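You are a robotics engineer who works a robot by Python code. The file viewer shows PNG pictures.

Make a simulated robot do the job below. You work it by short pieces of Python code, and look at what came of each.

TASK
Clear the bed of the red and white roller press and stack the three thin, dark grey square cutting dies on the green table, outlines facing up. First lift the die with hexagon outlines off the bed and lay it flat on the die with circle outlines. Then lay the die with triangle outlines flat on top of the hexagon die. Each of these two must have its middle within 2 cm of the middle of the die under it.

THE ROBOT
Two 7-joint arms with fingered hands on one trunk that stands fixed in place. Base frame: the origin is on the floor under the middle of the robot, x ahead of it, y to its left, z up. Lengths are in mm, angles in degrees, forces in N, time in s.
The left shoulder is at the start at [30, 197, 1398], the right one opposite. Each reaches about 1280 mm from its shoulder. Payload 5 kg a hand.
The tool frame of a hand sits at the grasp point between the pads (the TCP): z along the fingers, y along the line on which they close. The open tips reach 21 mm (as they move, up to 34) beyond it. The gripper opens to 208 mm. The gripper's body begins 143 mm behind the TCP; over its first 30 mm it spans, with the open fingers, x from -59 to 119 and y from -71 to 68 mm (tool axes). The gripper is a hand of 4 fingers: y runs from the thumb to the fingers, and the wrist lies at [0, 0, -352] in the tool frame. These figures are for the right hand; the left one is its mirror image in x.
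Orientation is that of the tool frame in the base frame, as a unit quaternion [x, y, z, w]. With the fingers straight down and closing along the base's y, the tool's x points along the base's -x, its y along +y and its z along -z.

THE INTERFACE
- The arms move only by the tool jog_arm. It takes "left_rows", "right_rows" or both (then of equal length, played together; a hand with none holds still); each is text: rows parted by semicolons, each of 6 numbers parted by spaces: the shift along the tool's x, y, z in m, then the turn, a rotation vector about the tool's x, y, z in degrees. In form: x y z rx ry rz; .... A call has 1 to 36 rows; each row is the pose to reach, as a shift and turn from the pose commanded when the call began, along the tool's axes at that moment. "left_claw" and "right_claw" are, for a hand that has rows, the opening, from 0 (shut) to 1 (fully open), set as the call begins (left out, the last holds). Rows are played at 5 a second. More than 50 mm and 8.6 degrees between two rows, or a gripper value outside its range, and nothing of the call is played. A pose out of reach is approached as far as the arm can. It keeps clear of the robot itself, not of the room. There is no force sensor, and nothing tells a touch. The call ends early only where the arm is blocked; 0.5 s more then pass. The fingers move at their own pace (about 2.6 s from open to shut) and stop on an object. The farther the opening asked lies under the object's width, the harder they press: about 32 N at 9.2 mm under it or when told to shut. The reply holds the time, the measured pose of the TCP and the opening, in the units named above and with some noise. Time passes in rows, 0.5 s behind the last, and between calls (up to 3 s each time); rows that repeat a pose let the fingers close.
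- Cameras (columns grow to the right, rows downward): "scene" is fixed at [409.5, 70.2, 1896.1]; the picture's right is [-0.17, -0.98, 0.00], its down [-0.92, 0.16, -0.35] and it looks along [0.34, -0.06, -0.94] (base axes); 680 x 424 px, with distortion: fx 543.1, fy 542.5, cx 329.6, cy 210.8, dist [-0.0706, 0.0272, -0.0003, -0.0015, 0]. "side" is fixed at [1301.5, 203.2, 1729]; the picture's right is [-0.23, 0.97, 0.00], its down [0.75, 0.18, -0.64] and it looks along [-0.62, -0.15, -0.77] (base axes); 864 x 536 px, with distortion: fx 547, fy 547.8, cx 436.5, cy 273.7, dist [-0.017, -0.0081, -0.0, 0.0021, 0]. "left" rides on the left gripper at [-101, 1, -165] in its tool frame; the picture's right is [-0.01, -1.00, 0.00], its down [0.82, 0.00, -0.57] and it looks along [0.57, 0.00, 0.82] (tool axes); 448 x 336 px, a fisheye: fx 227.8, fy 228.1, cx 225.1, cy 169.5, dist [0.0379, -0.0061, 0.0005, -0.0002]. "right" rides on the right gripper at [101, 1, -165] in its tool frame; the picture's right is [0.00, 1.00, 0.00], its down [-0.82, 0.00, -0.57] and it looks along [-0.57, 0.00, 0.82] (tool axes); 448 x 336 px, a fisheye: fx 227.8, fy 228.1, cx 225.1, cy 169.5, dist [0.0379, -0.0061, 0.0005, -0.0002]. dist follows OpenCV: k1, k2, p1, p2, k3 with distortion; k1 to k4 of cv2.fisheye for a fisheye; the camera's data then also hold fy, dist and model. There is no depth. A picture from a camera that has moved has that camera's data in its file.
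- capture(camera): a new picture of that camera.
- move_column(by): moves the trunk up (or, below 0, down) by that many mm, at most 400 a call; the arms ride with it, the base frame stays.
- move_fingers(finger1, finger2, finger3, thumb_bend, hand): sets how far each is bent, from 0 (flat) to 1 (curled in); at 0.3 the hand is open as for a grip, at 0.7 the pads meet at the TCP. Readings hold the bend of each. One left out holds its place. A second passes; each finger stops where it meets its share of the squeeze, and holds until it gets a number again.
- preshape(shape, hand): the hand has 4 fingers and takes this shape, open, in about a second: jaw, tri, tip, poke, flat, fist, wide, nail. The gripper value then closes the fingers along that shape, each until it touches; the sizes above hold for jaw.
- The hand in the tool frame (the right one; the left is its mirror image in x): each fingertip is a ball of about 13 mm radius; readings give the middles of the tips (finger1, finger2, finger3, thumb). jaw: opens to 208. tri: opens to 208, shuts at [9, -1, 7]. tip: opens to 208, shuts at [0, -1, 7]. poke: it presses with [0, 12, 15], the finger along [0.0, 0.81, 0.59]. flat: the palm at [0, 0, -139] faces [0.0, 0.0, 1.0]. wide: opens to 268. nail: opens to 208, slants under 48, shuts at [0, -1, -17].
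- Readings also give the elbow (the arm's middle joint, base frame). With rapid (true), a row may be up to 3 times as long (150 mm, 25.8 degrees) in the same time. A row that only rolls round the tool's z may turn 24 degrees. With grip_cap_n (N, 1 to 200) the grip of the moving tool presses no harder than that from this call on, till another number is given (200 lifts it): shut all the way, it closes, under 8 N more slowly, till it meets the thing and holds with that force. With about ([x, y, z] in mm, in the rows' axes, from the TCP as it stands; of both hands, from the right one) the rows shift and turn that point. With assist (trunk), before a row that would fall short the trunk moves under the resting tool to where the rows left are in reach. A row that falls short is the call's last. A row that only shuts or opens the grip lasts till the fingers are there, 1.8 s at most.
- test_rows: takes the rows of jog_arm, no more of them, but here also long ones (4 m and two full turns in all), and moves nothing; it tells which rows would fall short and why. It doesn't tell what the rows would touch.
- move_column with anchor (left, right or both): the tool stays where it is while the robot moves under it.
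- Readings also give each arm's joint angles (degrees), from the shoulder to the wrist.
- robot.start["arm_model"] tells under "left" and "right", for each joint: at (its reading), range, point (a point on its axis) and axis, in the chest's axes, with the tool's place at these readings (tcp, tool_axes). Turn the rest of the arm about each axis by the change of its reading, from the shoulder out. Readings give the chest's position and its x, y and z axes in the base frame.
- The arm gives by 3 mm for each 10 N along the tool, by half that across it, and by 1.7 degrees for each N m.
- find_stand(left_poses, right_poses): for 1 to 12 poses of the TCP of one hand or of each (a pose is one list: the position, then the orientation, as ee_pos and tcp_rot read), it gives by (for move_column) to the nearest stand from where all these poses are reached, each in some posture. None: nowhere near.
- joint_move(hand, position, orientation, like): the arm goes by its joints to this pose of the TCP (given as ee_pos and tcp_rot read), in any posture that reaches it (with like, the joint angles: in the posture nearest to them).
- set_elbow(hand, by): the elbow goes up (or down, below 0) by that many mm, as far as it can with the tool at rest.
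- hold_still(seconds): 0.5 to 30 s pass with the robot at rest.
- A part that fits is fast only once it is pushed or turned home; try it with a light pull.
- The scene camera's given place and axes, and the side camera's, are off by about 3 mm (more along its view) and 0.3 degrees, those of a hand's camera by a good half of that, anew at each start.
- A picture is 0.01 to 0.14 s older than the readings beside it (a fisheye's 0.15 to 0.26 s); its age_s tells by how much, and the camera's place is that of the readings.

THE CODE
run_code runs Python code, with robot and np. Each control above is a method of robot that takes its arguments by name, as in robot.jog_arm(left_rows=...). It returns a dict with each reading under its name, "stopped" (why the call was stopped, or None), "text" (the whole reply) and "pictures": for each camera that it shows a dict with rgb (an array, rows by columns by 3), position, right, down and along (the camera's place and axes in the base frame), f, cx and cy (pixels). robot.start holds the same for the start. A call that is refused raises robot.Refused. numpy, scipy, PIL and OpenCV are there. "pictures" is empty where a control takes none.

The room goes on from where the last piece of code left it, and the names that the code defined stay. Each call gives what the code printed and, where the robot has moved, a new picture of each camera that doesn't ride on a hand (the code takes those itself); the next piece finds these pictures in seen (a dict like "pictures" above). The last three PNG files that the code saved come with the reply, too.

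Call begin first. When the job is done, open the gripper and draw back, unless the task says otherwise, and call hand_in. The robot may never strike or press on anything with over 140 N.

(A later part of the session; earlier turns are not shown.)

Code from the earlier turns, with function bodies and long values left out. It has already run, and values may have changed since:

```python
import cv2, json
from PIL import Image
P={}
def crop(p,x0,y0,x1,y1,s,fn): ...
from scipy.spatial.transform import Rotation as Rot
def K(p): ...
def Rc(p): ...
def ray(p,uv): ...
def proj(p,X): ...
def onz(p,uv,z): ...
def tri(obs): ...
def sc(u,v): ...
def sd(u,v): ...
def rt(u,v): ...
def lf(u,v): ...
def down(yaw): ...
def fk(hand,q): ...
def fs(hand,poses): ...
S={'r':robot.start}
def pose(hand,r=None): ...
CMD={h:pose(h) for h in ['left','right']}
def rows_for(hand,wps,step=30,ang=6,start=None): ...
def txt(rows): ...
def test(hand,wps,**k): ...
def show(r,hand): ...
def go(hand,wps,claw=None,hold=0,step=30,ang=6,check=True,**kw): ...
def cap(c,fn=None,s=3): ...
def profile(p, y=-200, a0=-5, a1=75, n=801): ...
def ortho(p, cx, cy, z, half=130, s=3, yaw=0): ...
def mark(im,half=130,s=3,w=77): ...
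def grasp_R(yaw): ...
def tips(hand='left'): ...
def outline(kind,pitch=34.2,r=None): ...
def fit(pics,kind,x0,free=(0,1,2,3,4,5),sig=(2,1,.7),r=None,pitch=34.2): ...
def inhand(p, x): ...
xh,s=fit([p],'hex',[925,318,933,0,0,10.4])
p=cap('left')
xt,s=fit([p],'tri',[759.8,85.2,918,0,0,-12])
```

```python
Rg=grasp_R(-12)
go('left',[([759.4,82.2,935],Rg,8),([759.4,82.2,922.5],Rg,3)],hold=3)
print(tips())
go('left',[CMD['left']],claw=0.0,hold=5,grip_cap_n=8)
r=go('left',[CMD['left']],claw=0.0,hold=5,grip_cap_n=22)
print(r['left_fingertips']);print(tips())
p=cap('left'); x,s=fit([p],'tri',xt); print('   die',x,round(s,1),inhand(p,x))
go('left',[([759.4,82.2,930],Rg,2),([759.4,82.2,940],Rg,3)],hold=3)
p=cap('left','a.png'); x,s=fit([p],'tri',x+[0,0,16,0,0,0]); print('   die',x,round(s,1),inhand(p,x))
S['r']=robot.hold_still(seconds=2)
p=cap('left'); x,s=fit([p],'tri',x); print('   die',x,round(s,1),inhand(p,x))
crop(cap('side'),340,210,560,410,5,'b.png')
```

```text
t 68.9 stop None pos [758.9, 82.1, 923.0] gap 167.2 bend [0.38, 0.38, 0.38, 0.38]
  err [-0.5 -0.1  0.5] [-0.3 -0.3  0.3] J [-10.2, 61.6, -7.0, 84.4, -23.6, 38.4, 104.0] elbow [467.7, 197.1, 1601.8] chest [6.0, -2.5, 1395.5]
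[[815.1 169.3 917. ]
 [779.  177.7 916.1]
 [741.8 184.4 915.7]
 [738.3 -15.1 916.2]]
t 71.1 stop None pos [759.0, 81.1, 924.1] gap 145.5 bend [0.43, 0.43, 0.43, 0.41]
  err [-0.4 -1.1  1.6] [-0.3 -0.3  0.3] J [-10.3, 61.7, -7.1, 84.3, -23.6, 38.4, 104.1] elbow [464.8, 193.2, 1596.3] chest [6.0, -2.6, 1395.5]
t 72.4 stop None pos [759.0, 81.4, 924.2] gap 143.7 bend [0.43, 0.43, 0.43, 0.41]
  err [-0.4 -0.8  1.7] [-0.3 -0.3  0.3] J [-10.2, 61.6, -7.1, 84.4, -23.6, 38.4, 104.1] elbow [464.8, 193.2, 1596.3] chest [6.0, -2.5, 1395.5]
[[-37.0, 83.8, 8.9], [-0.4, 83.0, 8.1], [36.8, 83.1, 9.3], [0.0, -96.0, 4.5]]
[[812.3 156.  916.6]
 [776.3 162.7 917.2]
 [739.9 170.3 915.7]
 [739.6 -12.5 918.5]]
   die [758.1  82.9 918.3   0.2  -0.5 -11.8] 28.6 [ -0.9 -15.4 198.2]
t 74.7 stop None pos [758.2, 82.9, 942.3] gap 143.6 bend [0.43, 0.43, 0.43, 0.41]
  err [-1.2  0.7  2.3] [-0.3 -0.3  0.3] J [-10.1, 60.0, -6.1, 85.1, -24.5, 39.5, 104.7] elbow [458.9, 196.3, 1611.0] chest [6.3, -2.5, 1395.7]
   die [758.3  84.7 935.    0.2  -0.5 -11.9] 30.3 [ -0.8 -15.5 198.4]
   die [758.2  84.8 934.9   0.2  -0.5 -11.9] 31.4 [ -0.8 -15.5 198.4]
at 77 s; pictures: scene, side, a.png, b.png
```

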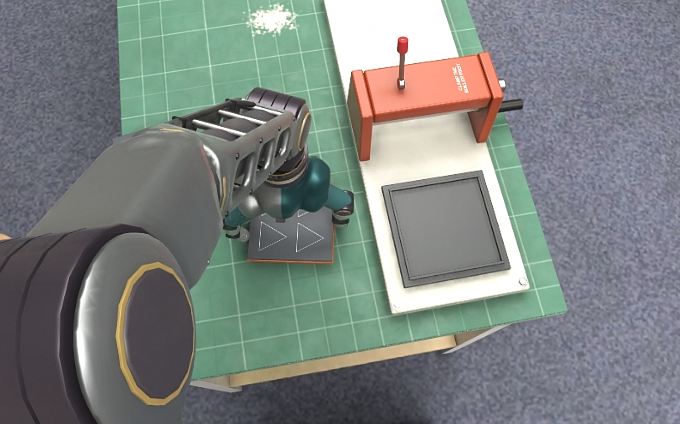

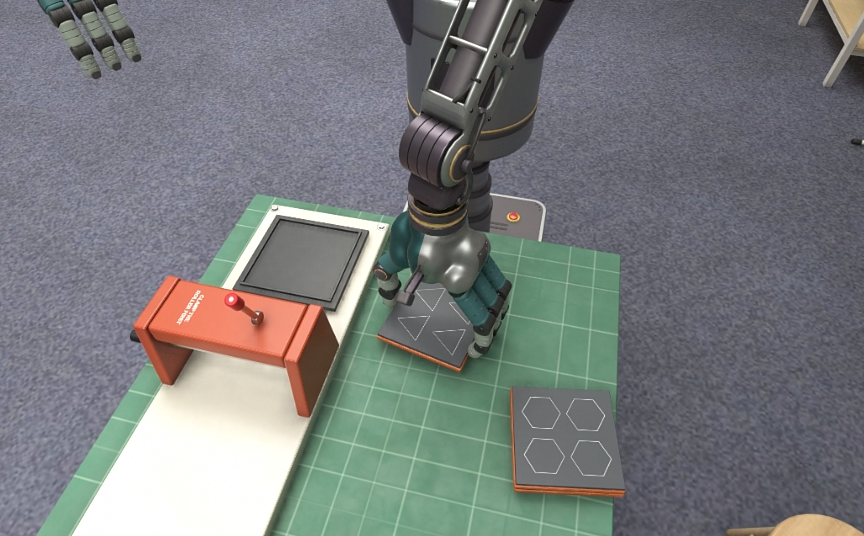

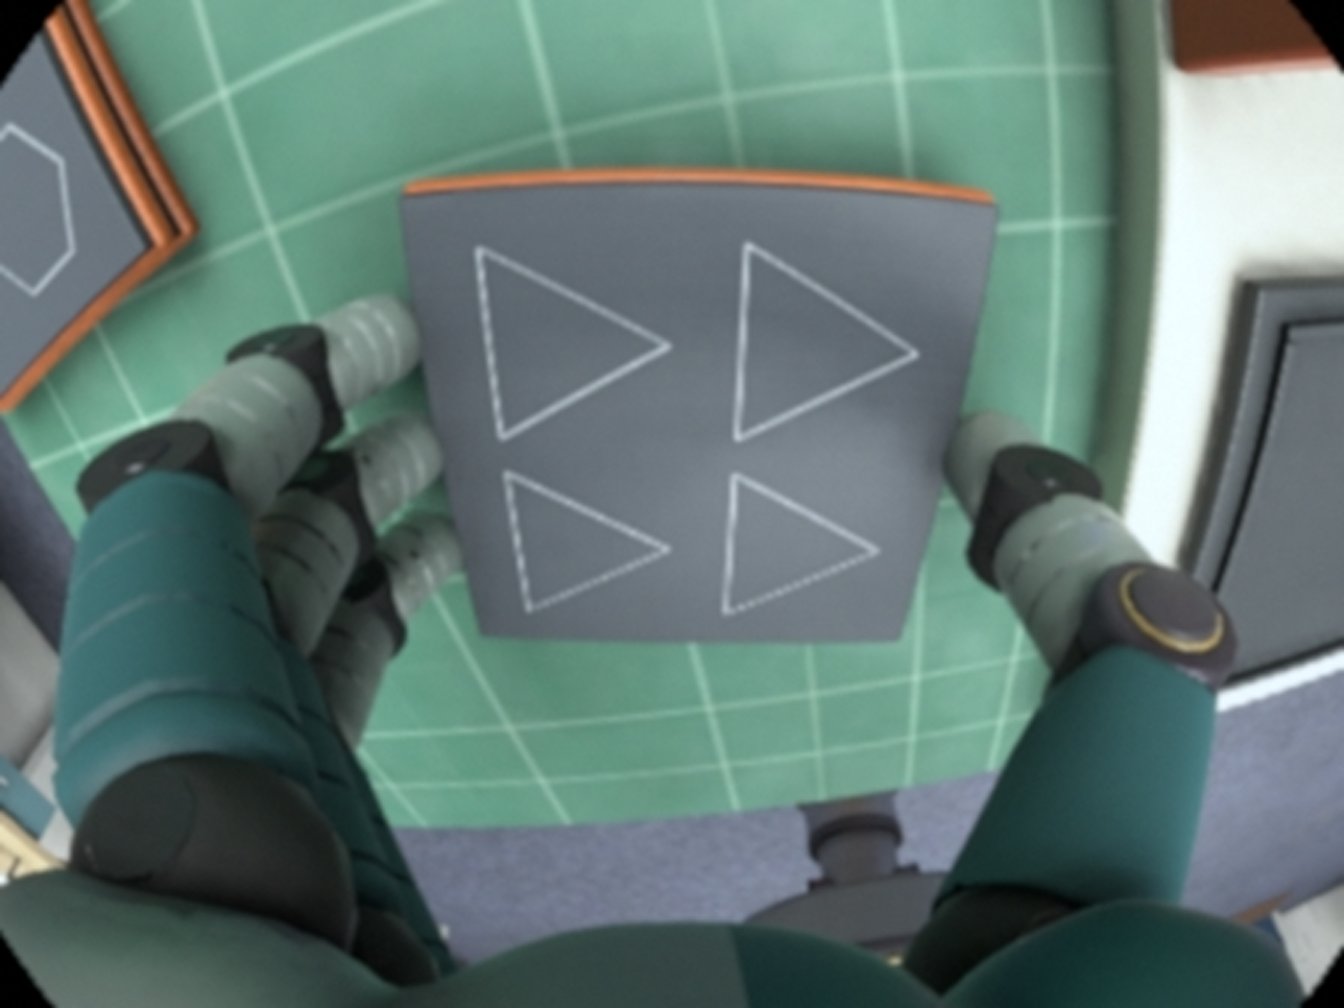

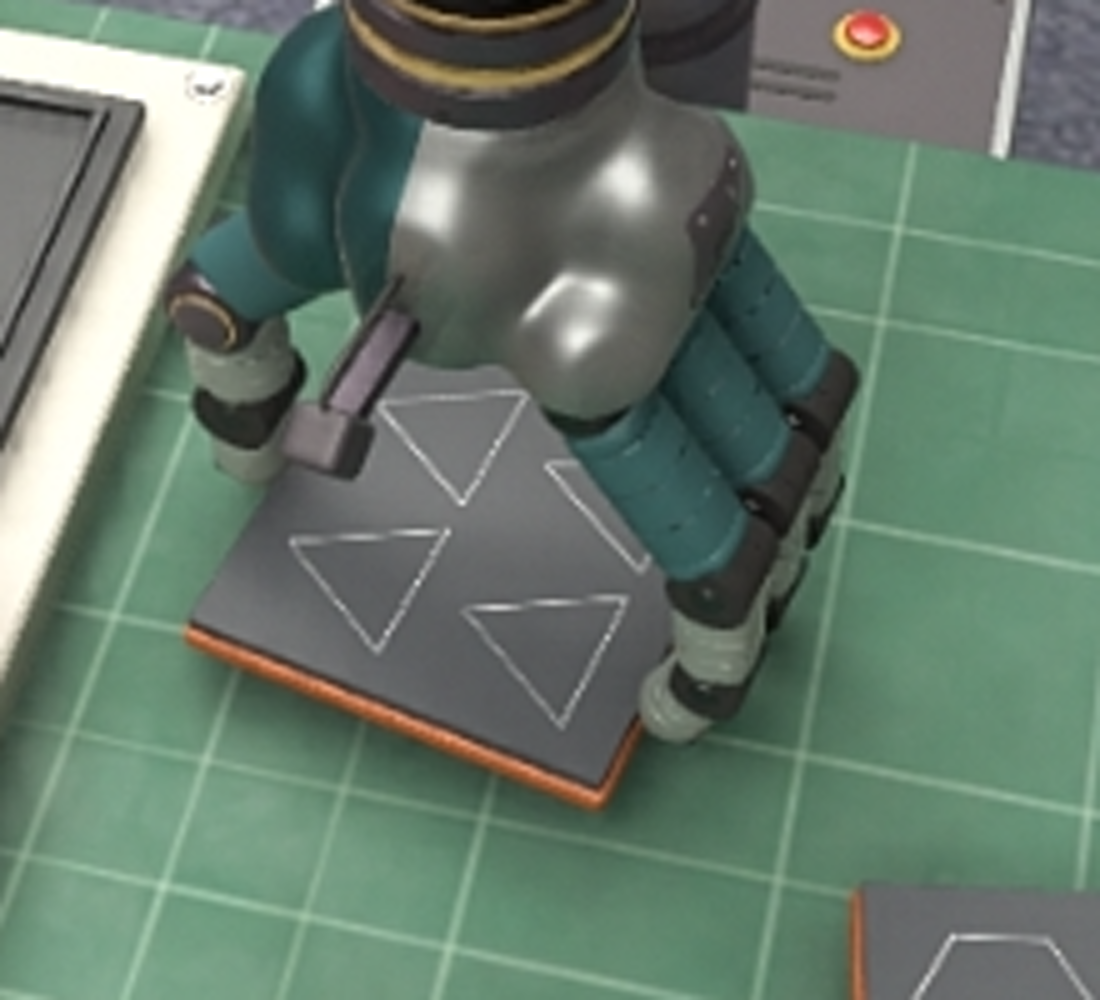

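```python
Rp=grasp_R(10.4)
go('left',[([759.4,82.2,985],Rg,7),([764,89,987],grasp_R(-11),8),([918,313,985],Rp,14),([925.1,322.3,983],Rp,6)],hold=3)
def tri_center(x): return x[:3]+Rot.from_euler('xyz',x[3:],degrees=True).apply([0,-6.2,0])
p=cap('left','a.png'); pp,RR=pose('left'); x,s=fit([p],'tri',list(pp+[0,1,-7])+[0,0,10.4]); print(x,s,inhand(p,x),'centre',tri_center(x))
crop(cap('side'),460,330,680,530,5,'b.png')
```

```text
t 84.3 stop None pos [924.2, 322.3, 984.5] gap 143.6 bend [0.43, 0.43, 0.43, 0.41]
  err [-0.9  0.   1.5] [ 0.  -0.4  0. ] J [6.2, 72.0, -7.2, 39.1, -15.1, 66.2, 98.0] elbow [494.5, 284.1, 1480.2] chest [6.2, -1.7, 1394.9]
[923.1 324.7 979.5   0.4  -0.4  10.4] 31.083292799069394 [ -1.2 -15.6 198.3] centre [924.2 318.6 979.5]
at 84 s; pictures: scene, side, a.png, b.png
```

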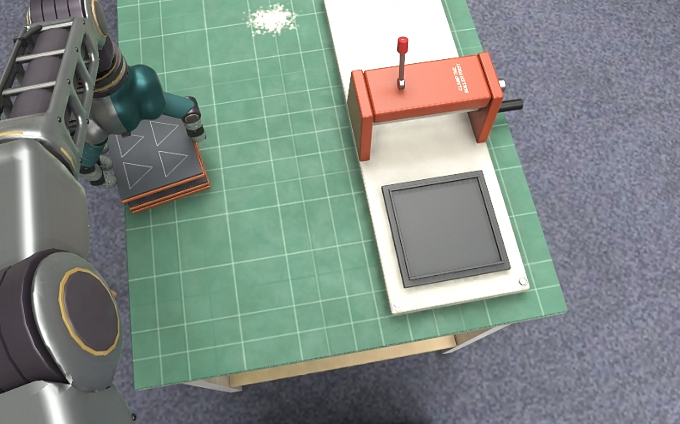

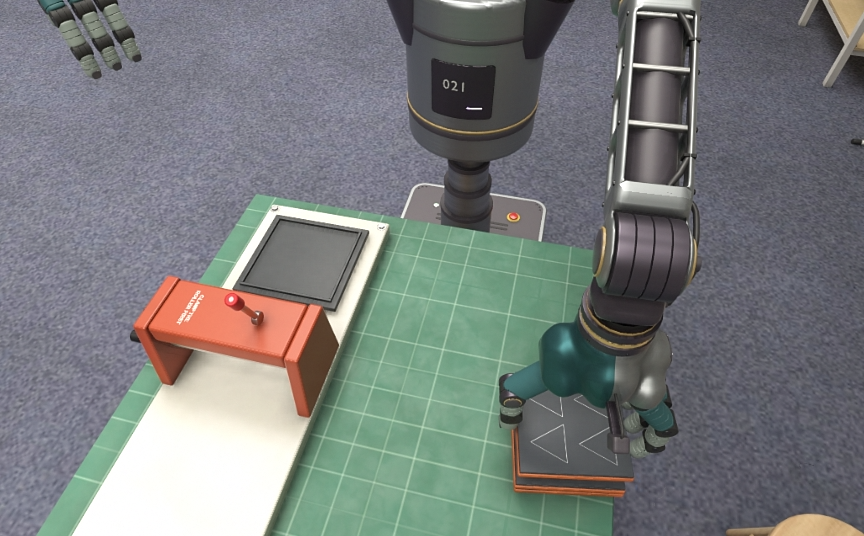

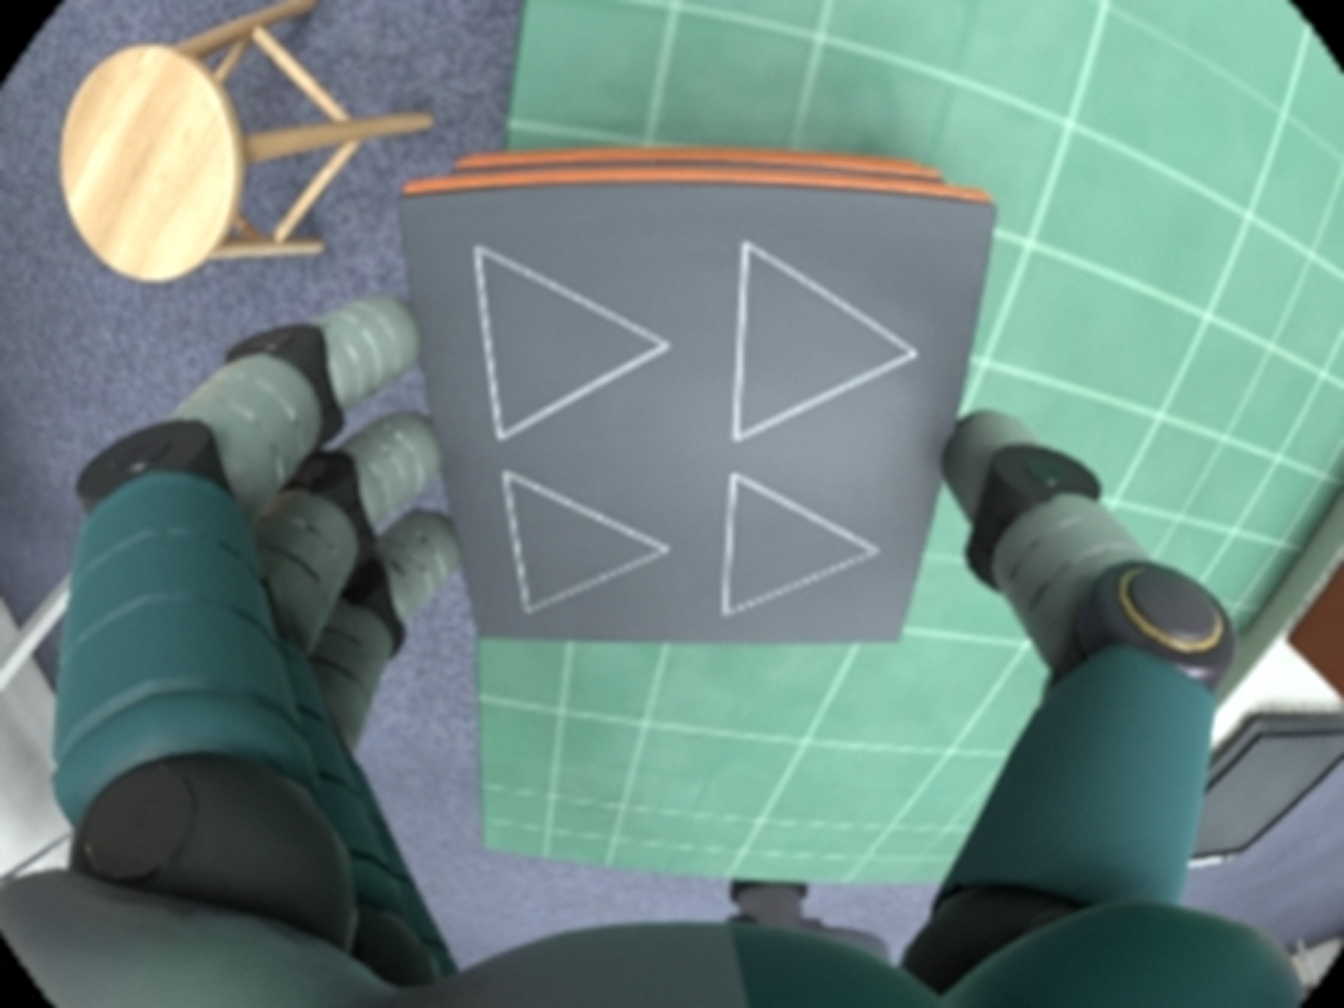

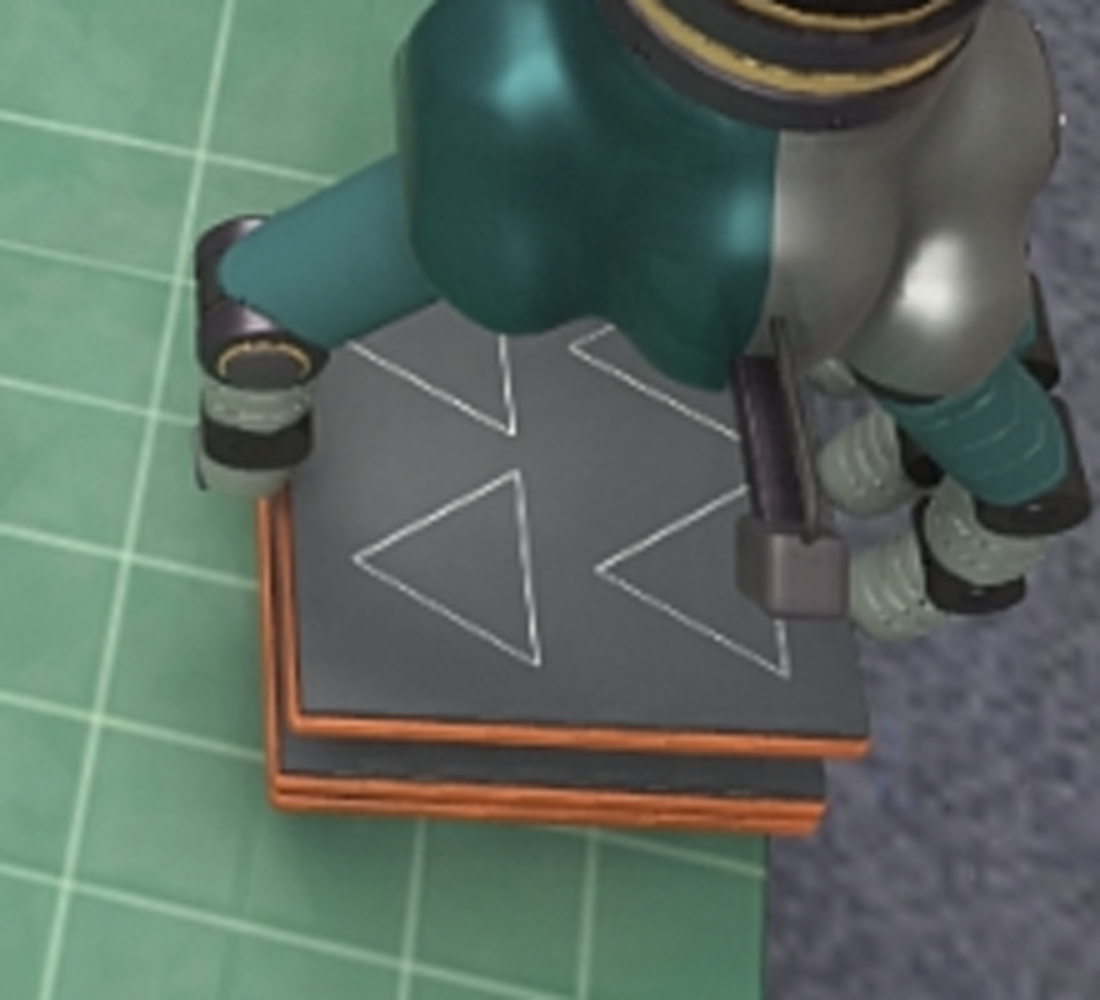

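```python
for z,st in [(960,5),(956,2),(954,2),(952,2)]:
    go('left',[([925.9,321.7,z],Rp,st)],hold=2)
    p=cap('left'); pp,RR=pose('left'); x,s=fit([p],'tri',list(pp+[-1,2,-6])+[0,0,10.4]); print('   die',tri_center(x),x[3:],round(s,1),inhand(p,x))
crop(cap('side'),460,330,680,530,5,'b.png')
```

```text
t 86.1 stop None pos [925.5, 322.8, 960.7] gap 143.6 bend [0.43, 0.43, 0.43, 0.41]
  err [-0.4  1.1  0.7] [ 0.1 -0.3  0. ] J [6.7, 74.4, -7.3, 37.1, -15.0, 65.9, 97.8] elbow [499.5, 283.5, 1459.0] chest [6.2, -1.7, 1394.9]
   die [926.1 316.1 954.6] [ 0.4 -0.2 10.4] 29.7 [ -1.1 -15.6 198.4]
t 87.0 stop None pos [924.5, 321.8, 958.1] gap 143.6 bend [0.43, 0.43, 0.43, 0.41]
  err [-1.4  0.1  2.1] [-0.  -0.3  0. ] J [6.8, 74.8, -7.3, 36.6, -14.9, 65.9, 97.8] elbow [498.4, 283.8, 1453.9] chest [6.1, -1.7, 1394.9]
   die [926.1 317.1 951.3] [ 0.3 -0.4 10.5] 32.6 [ -1.3 -15.6 198.4]
t 87.7 stop None pos [925.4, 322.0, 956.3] gap 143.6 bend [0.43, 0.43, 0.43, 0.41]
  err [-0.5  0.3  2.3] [-0.1 -0.4  0. ] J [6.9, 75.0, -7.2, 36.5, -14.8, 65.8, 97.7] elbow [499.2, 285.0, 1454.6] chest [6.0, -1.7, 1394.9]
   die [925.6 316.8 949.8] [ 0.2 -0.6 10.5] 29.4 [ -1.4 -15.5 198.4]
t 88.4 stop None pos [925.7, 322.2, 956.0] gap 143.6 bend [0.43, 0.43, 0.43, 0.41]
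  err [-0.2  0.5  4. ] [-0.1 -0.4  0. ] J [7.0, 75.2, -7.2, 36.1, -14.8, 66.0, 97.6] elbow [498.7, 286.0, 1452.0] chest [5.8, -1.2, 1394.8]
   die [925.9 317.  949.7] [ 0.2 -0.5 10.4] 29.7 [ -1.4 -15.4 198.3]
at 88 s; pictures: scene, side, b.png
```

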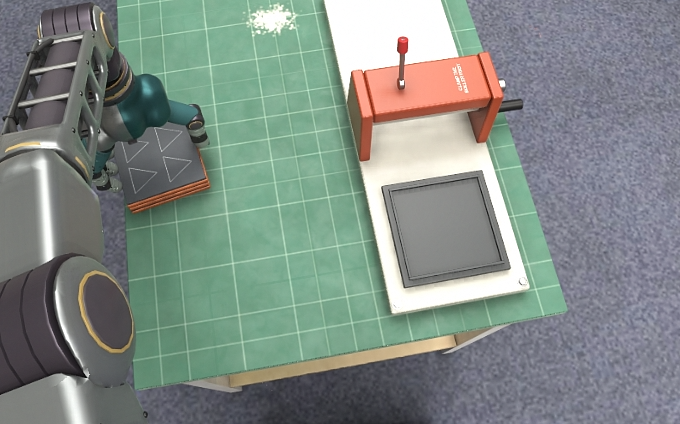

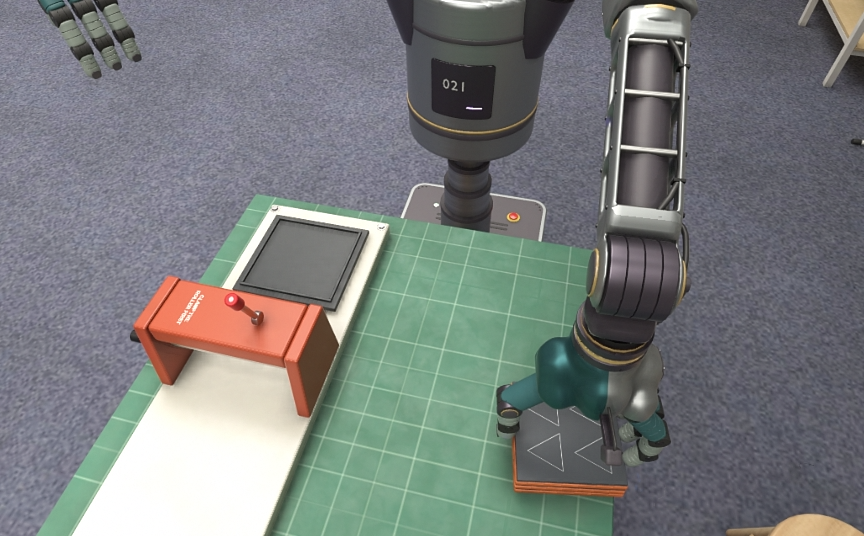

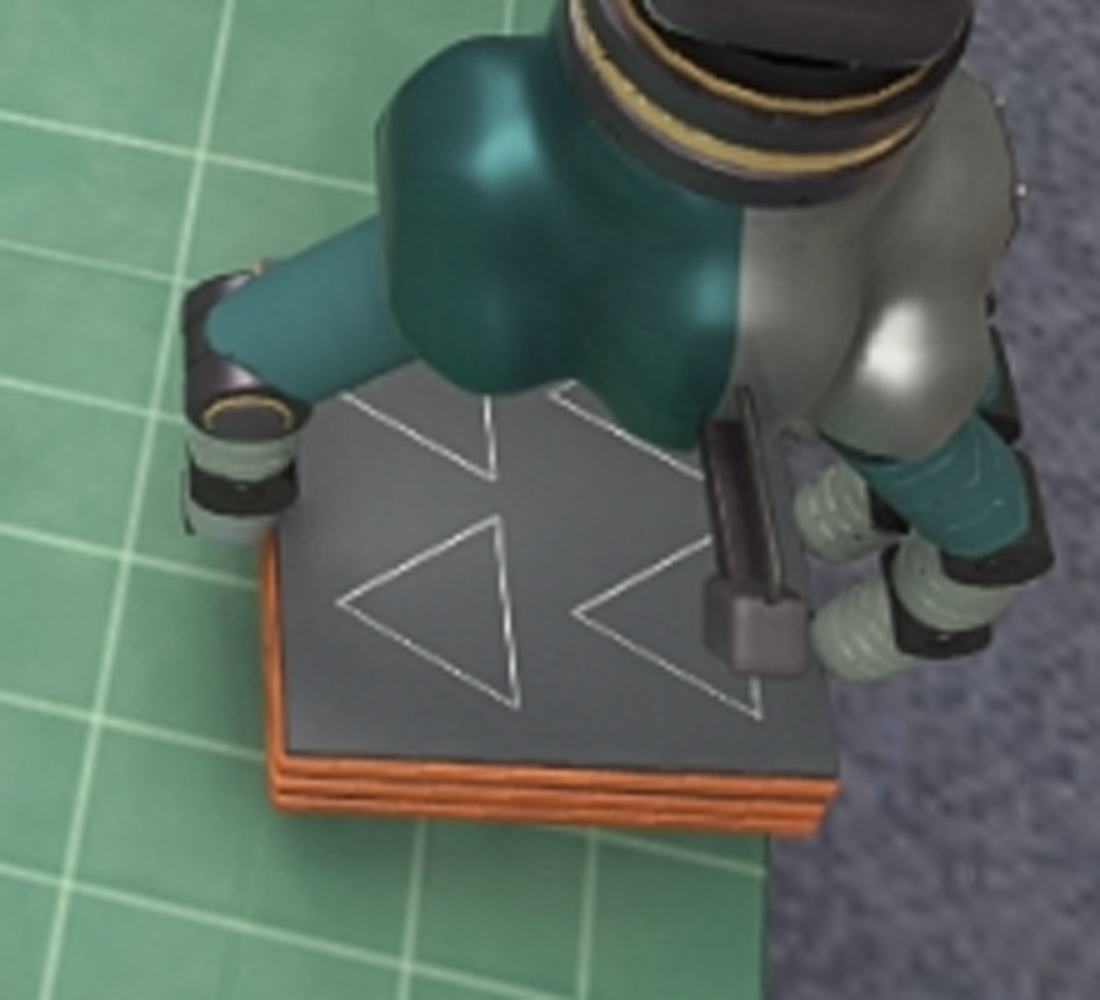

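```python
go('left',[([925.9,321.7,954],Rp,2)],claw=0.86,hold=5)
print(S['r']['left_fingertips'])
go('left',[([925.9,321.7,985],Rp,8),([912,318,1030],Rp,15)],hold=3)
p=cap('left'); x,s=fit([p],'tri',[924.5,323,949,0,0,10.4]); print('tri',tri_center(x),x[3:],s)
go('left',[([880,310,1100],down(8)),([640,300,1220],down(0))],claw=1.0,hold=3)
F={c:cap(c) for c in ['scene','side']}
x,s=fit([F['scene'],F['side']],'tri',[924.5,323,950,0,0,10.4],free=(0,1,2,5)); print('tri fixed cams',tri_center(x),x[3:],s)
a=cv2.resize(F['side']['rgb'][360:520,480:660],None,fx=4,fy=4,interpolation=cv2.INTER_CUBIC)
b=cv2.resize(P['side']['rgb'][360:520,480:660],None,fx=4,fy=4,interpolation=cv2.INTER_CUBIC)
Image.fromarray(np.hstack([b,a])).save('a.png')
crop(F['scene'],90,90,240,230,6,'b.png')
Image.fromarray(np.clip(cv2.absdiff(F['side']['rgb'],P['side']['rgb']).astype(int)*3,0,255).astype(np.uint8)).save('c.png')
```

```text
t 89.9 stop None pos [924.8, 322.9, 955.4] gap 179.6 bend [0.36, 0.36, 0.36, 0.36]
  err [-1.1  1.2  1.4] [-0.  -0.3  0. ] J [6.9, 74.9, -7.4, 36.7, -14.9, 65.7, 97.8] elbow [500.6, 285.4, 1453.2] chest [6.2, -1.1, 1394.8]
[[-37.0, 102.5, 9.0], [0.1, 102.0, 9.0], [36.5, 102.1, 8.8], [0.9, -105.4, 6.5]]
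t 92.2 stop None pos [911.0, 319.4, 1030.0] gap 179.7 bend [0.36, 0.36, 0.36, 0.36]
  err [-1.   1.4  0. ] [-0.  -0.3  0. ] J [4.4, 66.3, -8.0, 45.4, -14.7, 66.1, 98.8] elbow [483.4, 286.2, 1526.3] chest [6.7, -1.7, 1396.0]
tri [925.8 316.9 949.7] [ 0.  -0.6 10.4] 28.063964359177337
t 96.2 stop None pos [638.9, 301.1, 1220.7] gap 206.6 bend [0.3, 0.3, 0.3, 0.31]
  err [-1.1  1.1  0.7] [-0.3  0.1  0.1] J [-2.3, 22.2, -7.4, 103.4, -20.9, 54.5, 97.6] elbow [255.2, 341.7, 1798.2] chest [4.4, -1.0, 1394.5]
tri fixed cams [924.6 314.  951.5] [ 0.   0.  10.5] 32.43818856703615
at 96 s; pictures: scene, side, a.png, b.png, c.png
```

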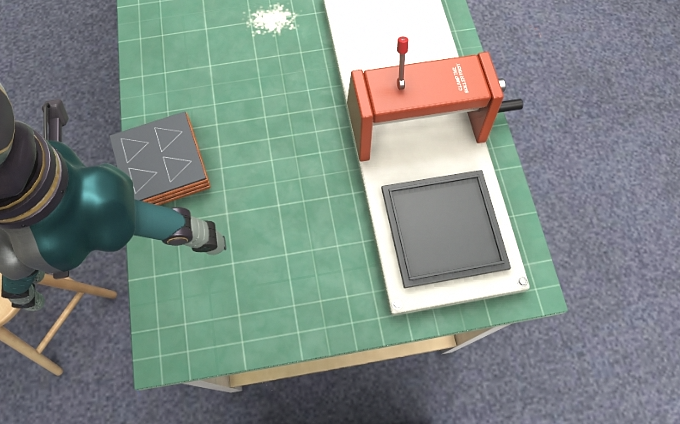

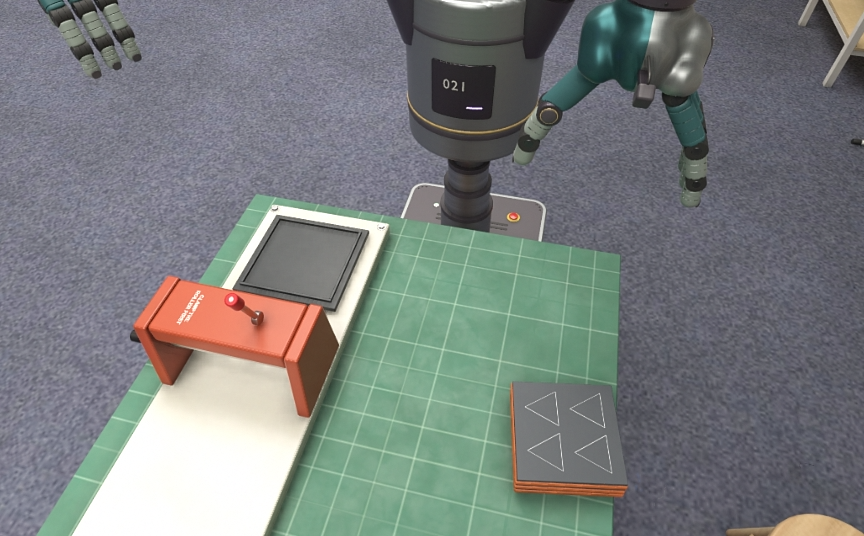

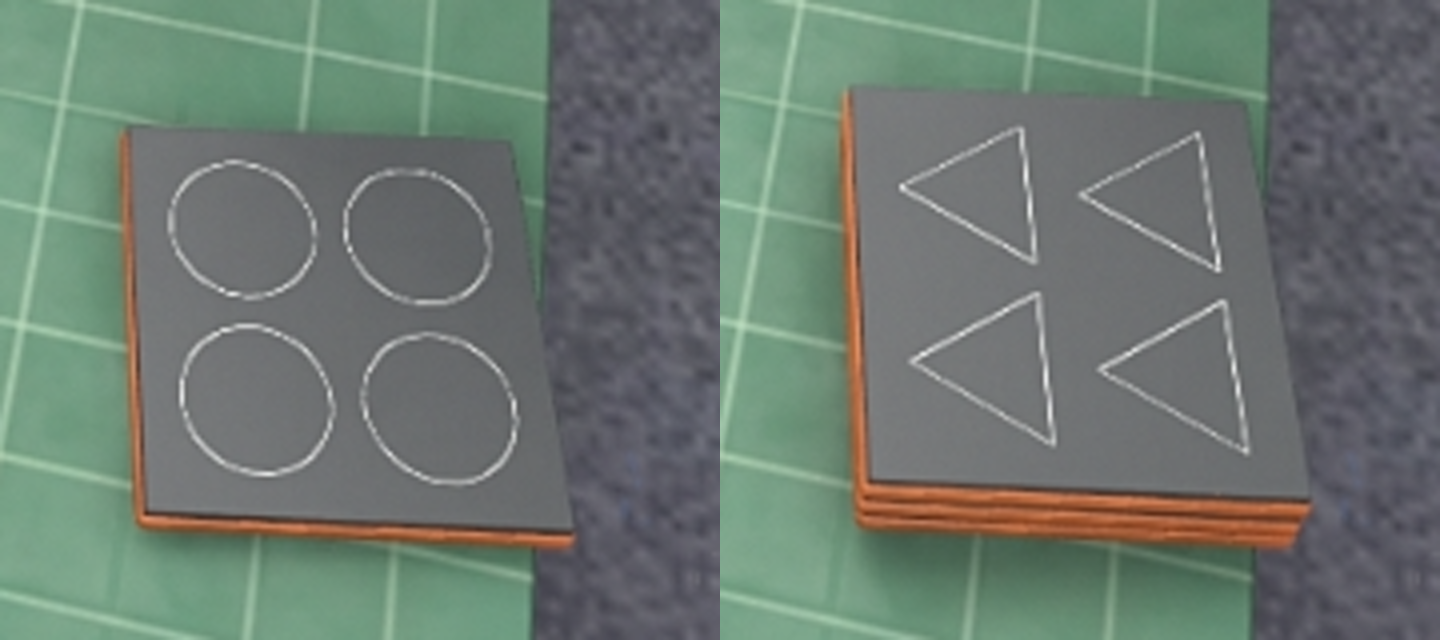

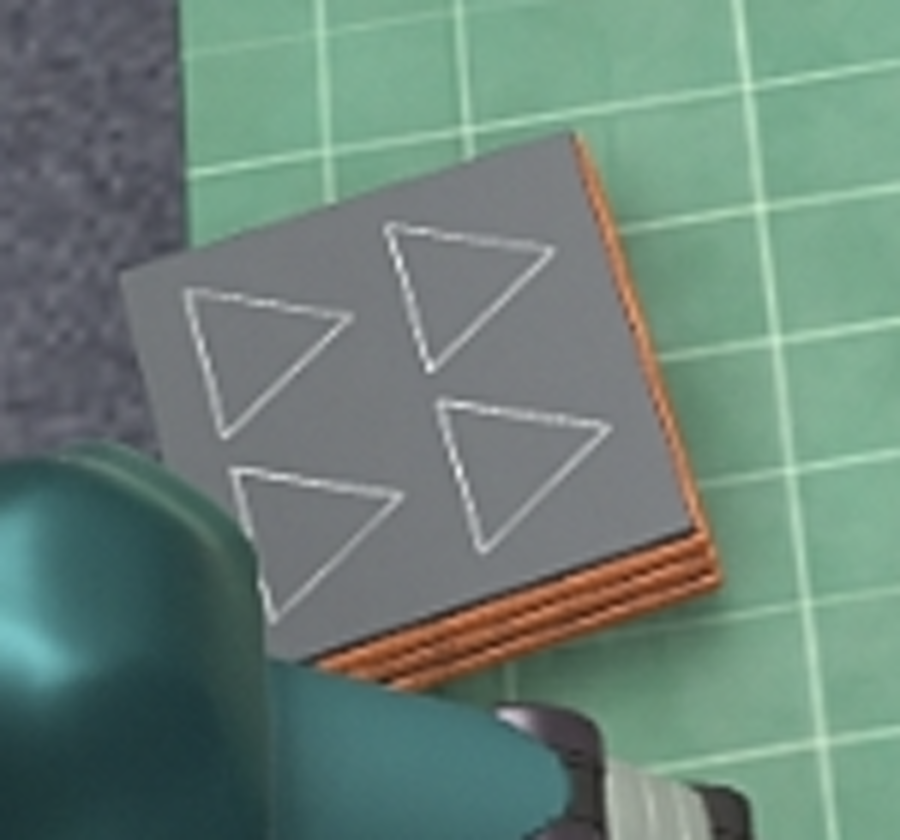

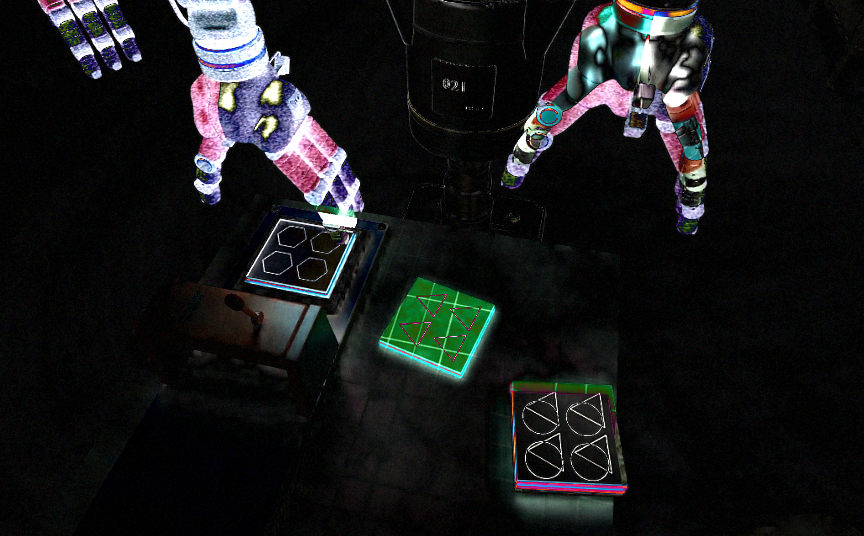

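Request:
hand_in()

```text
Handed in.
```

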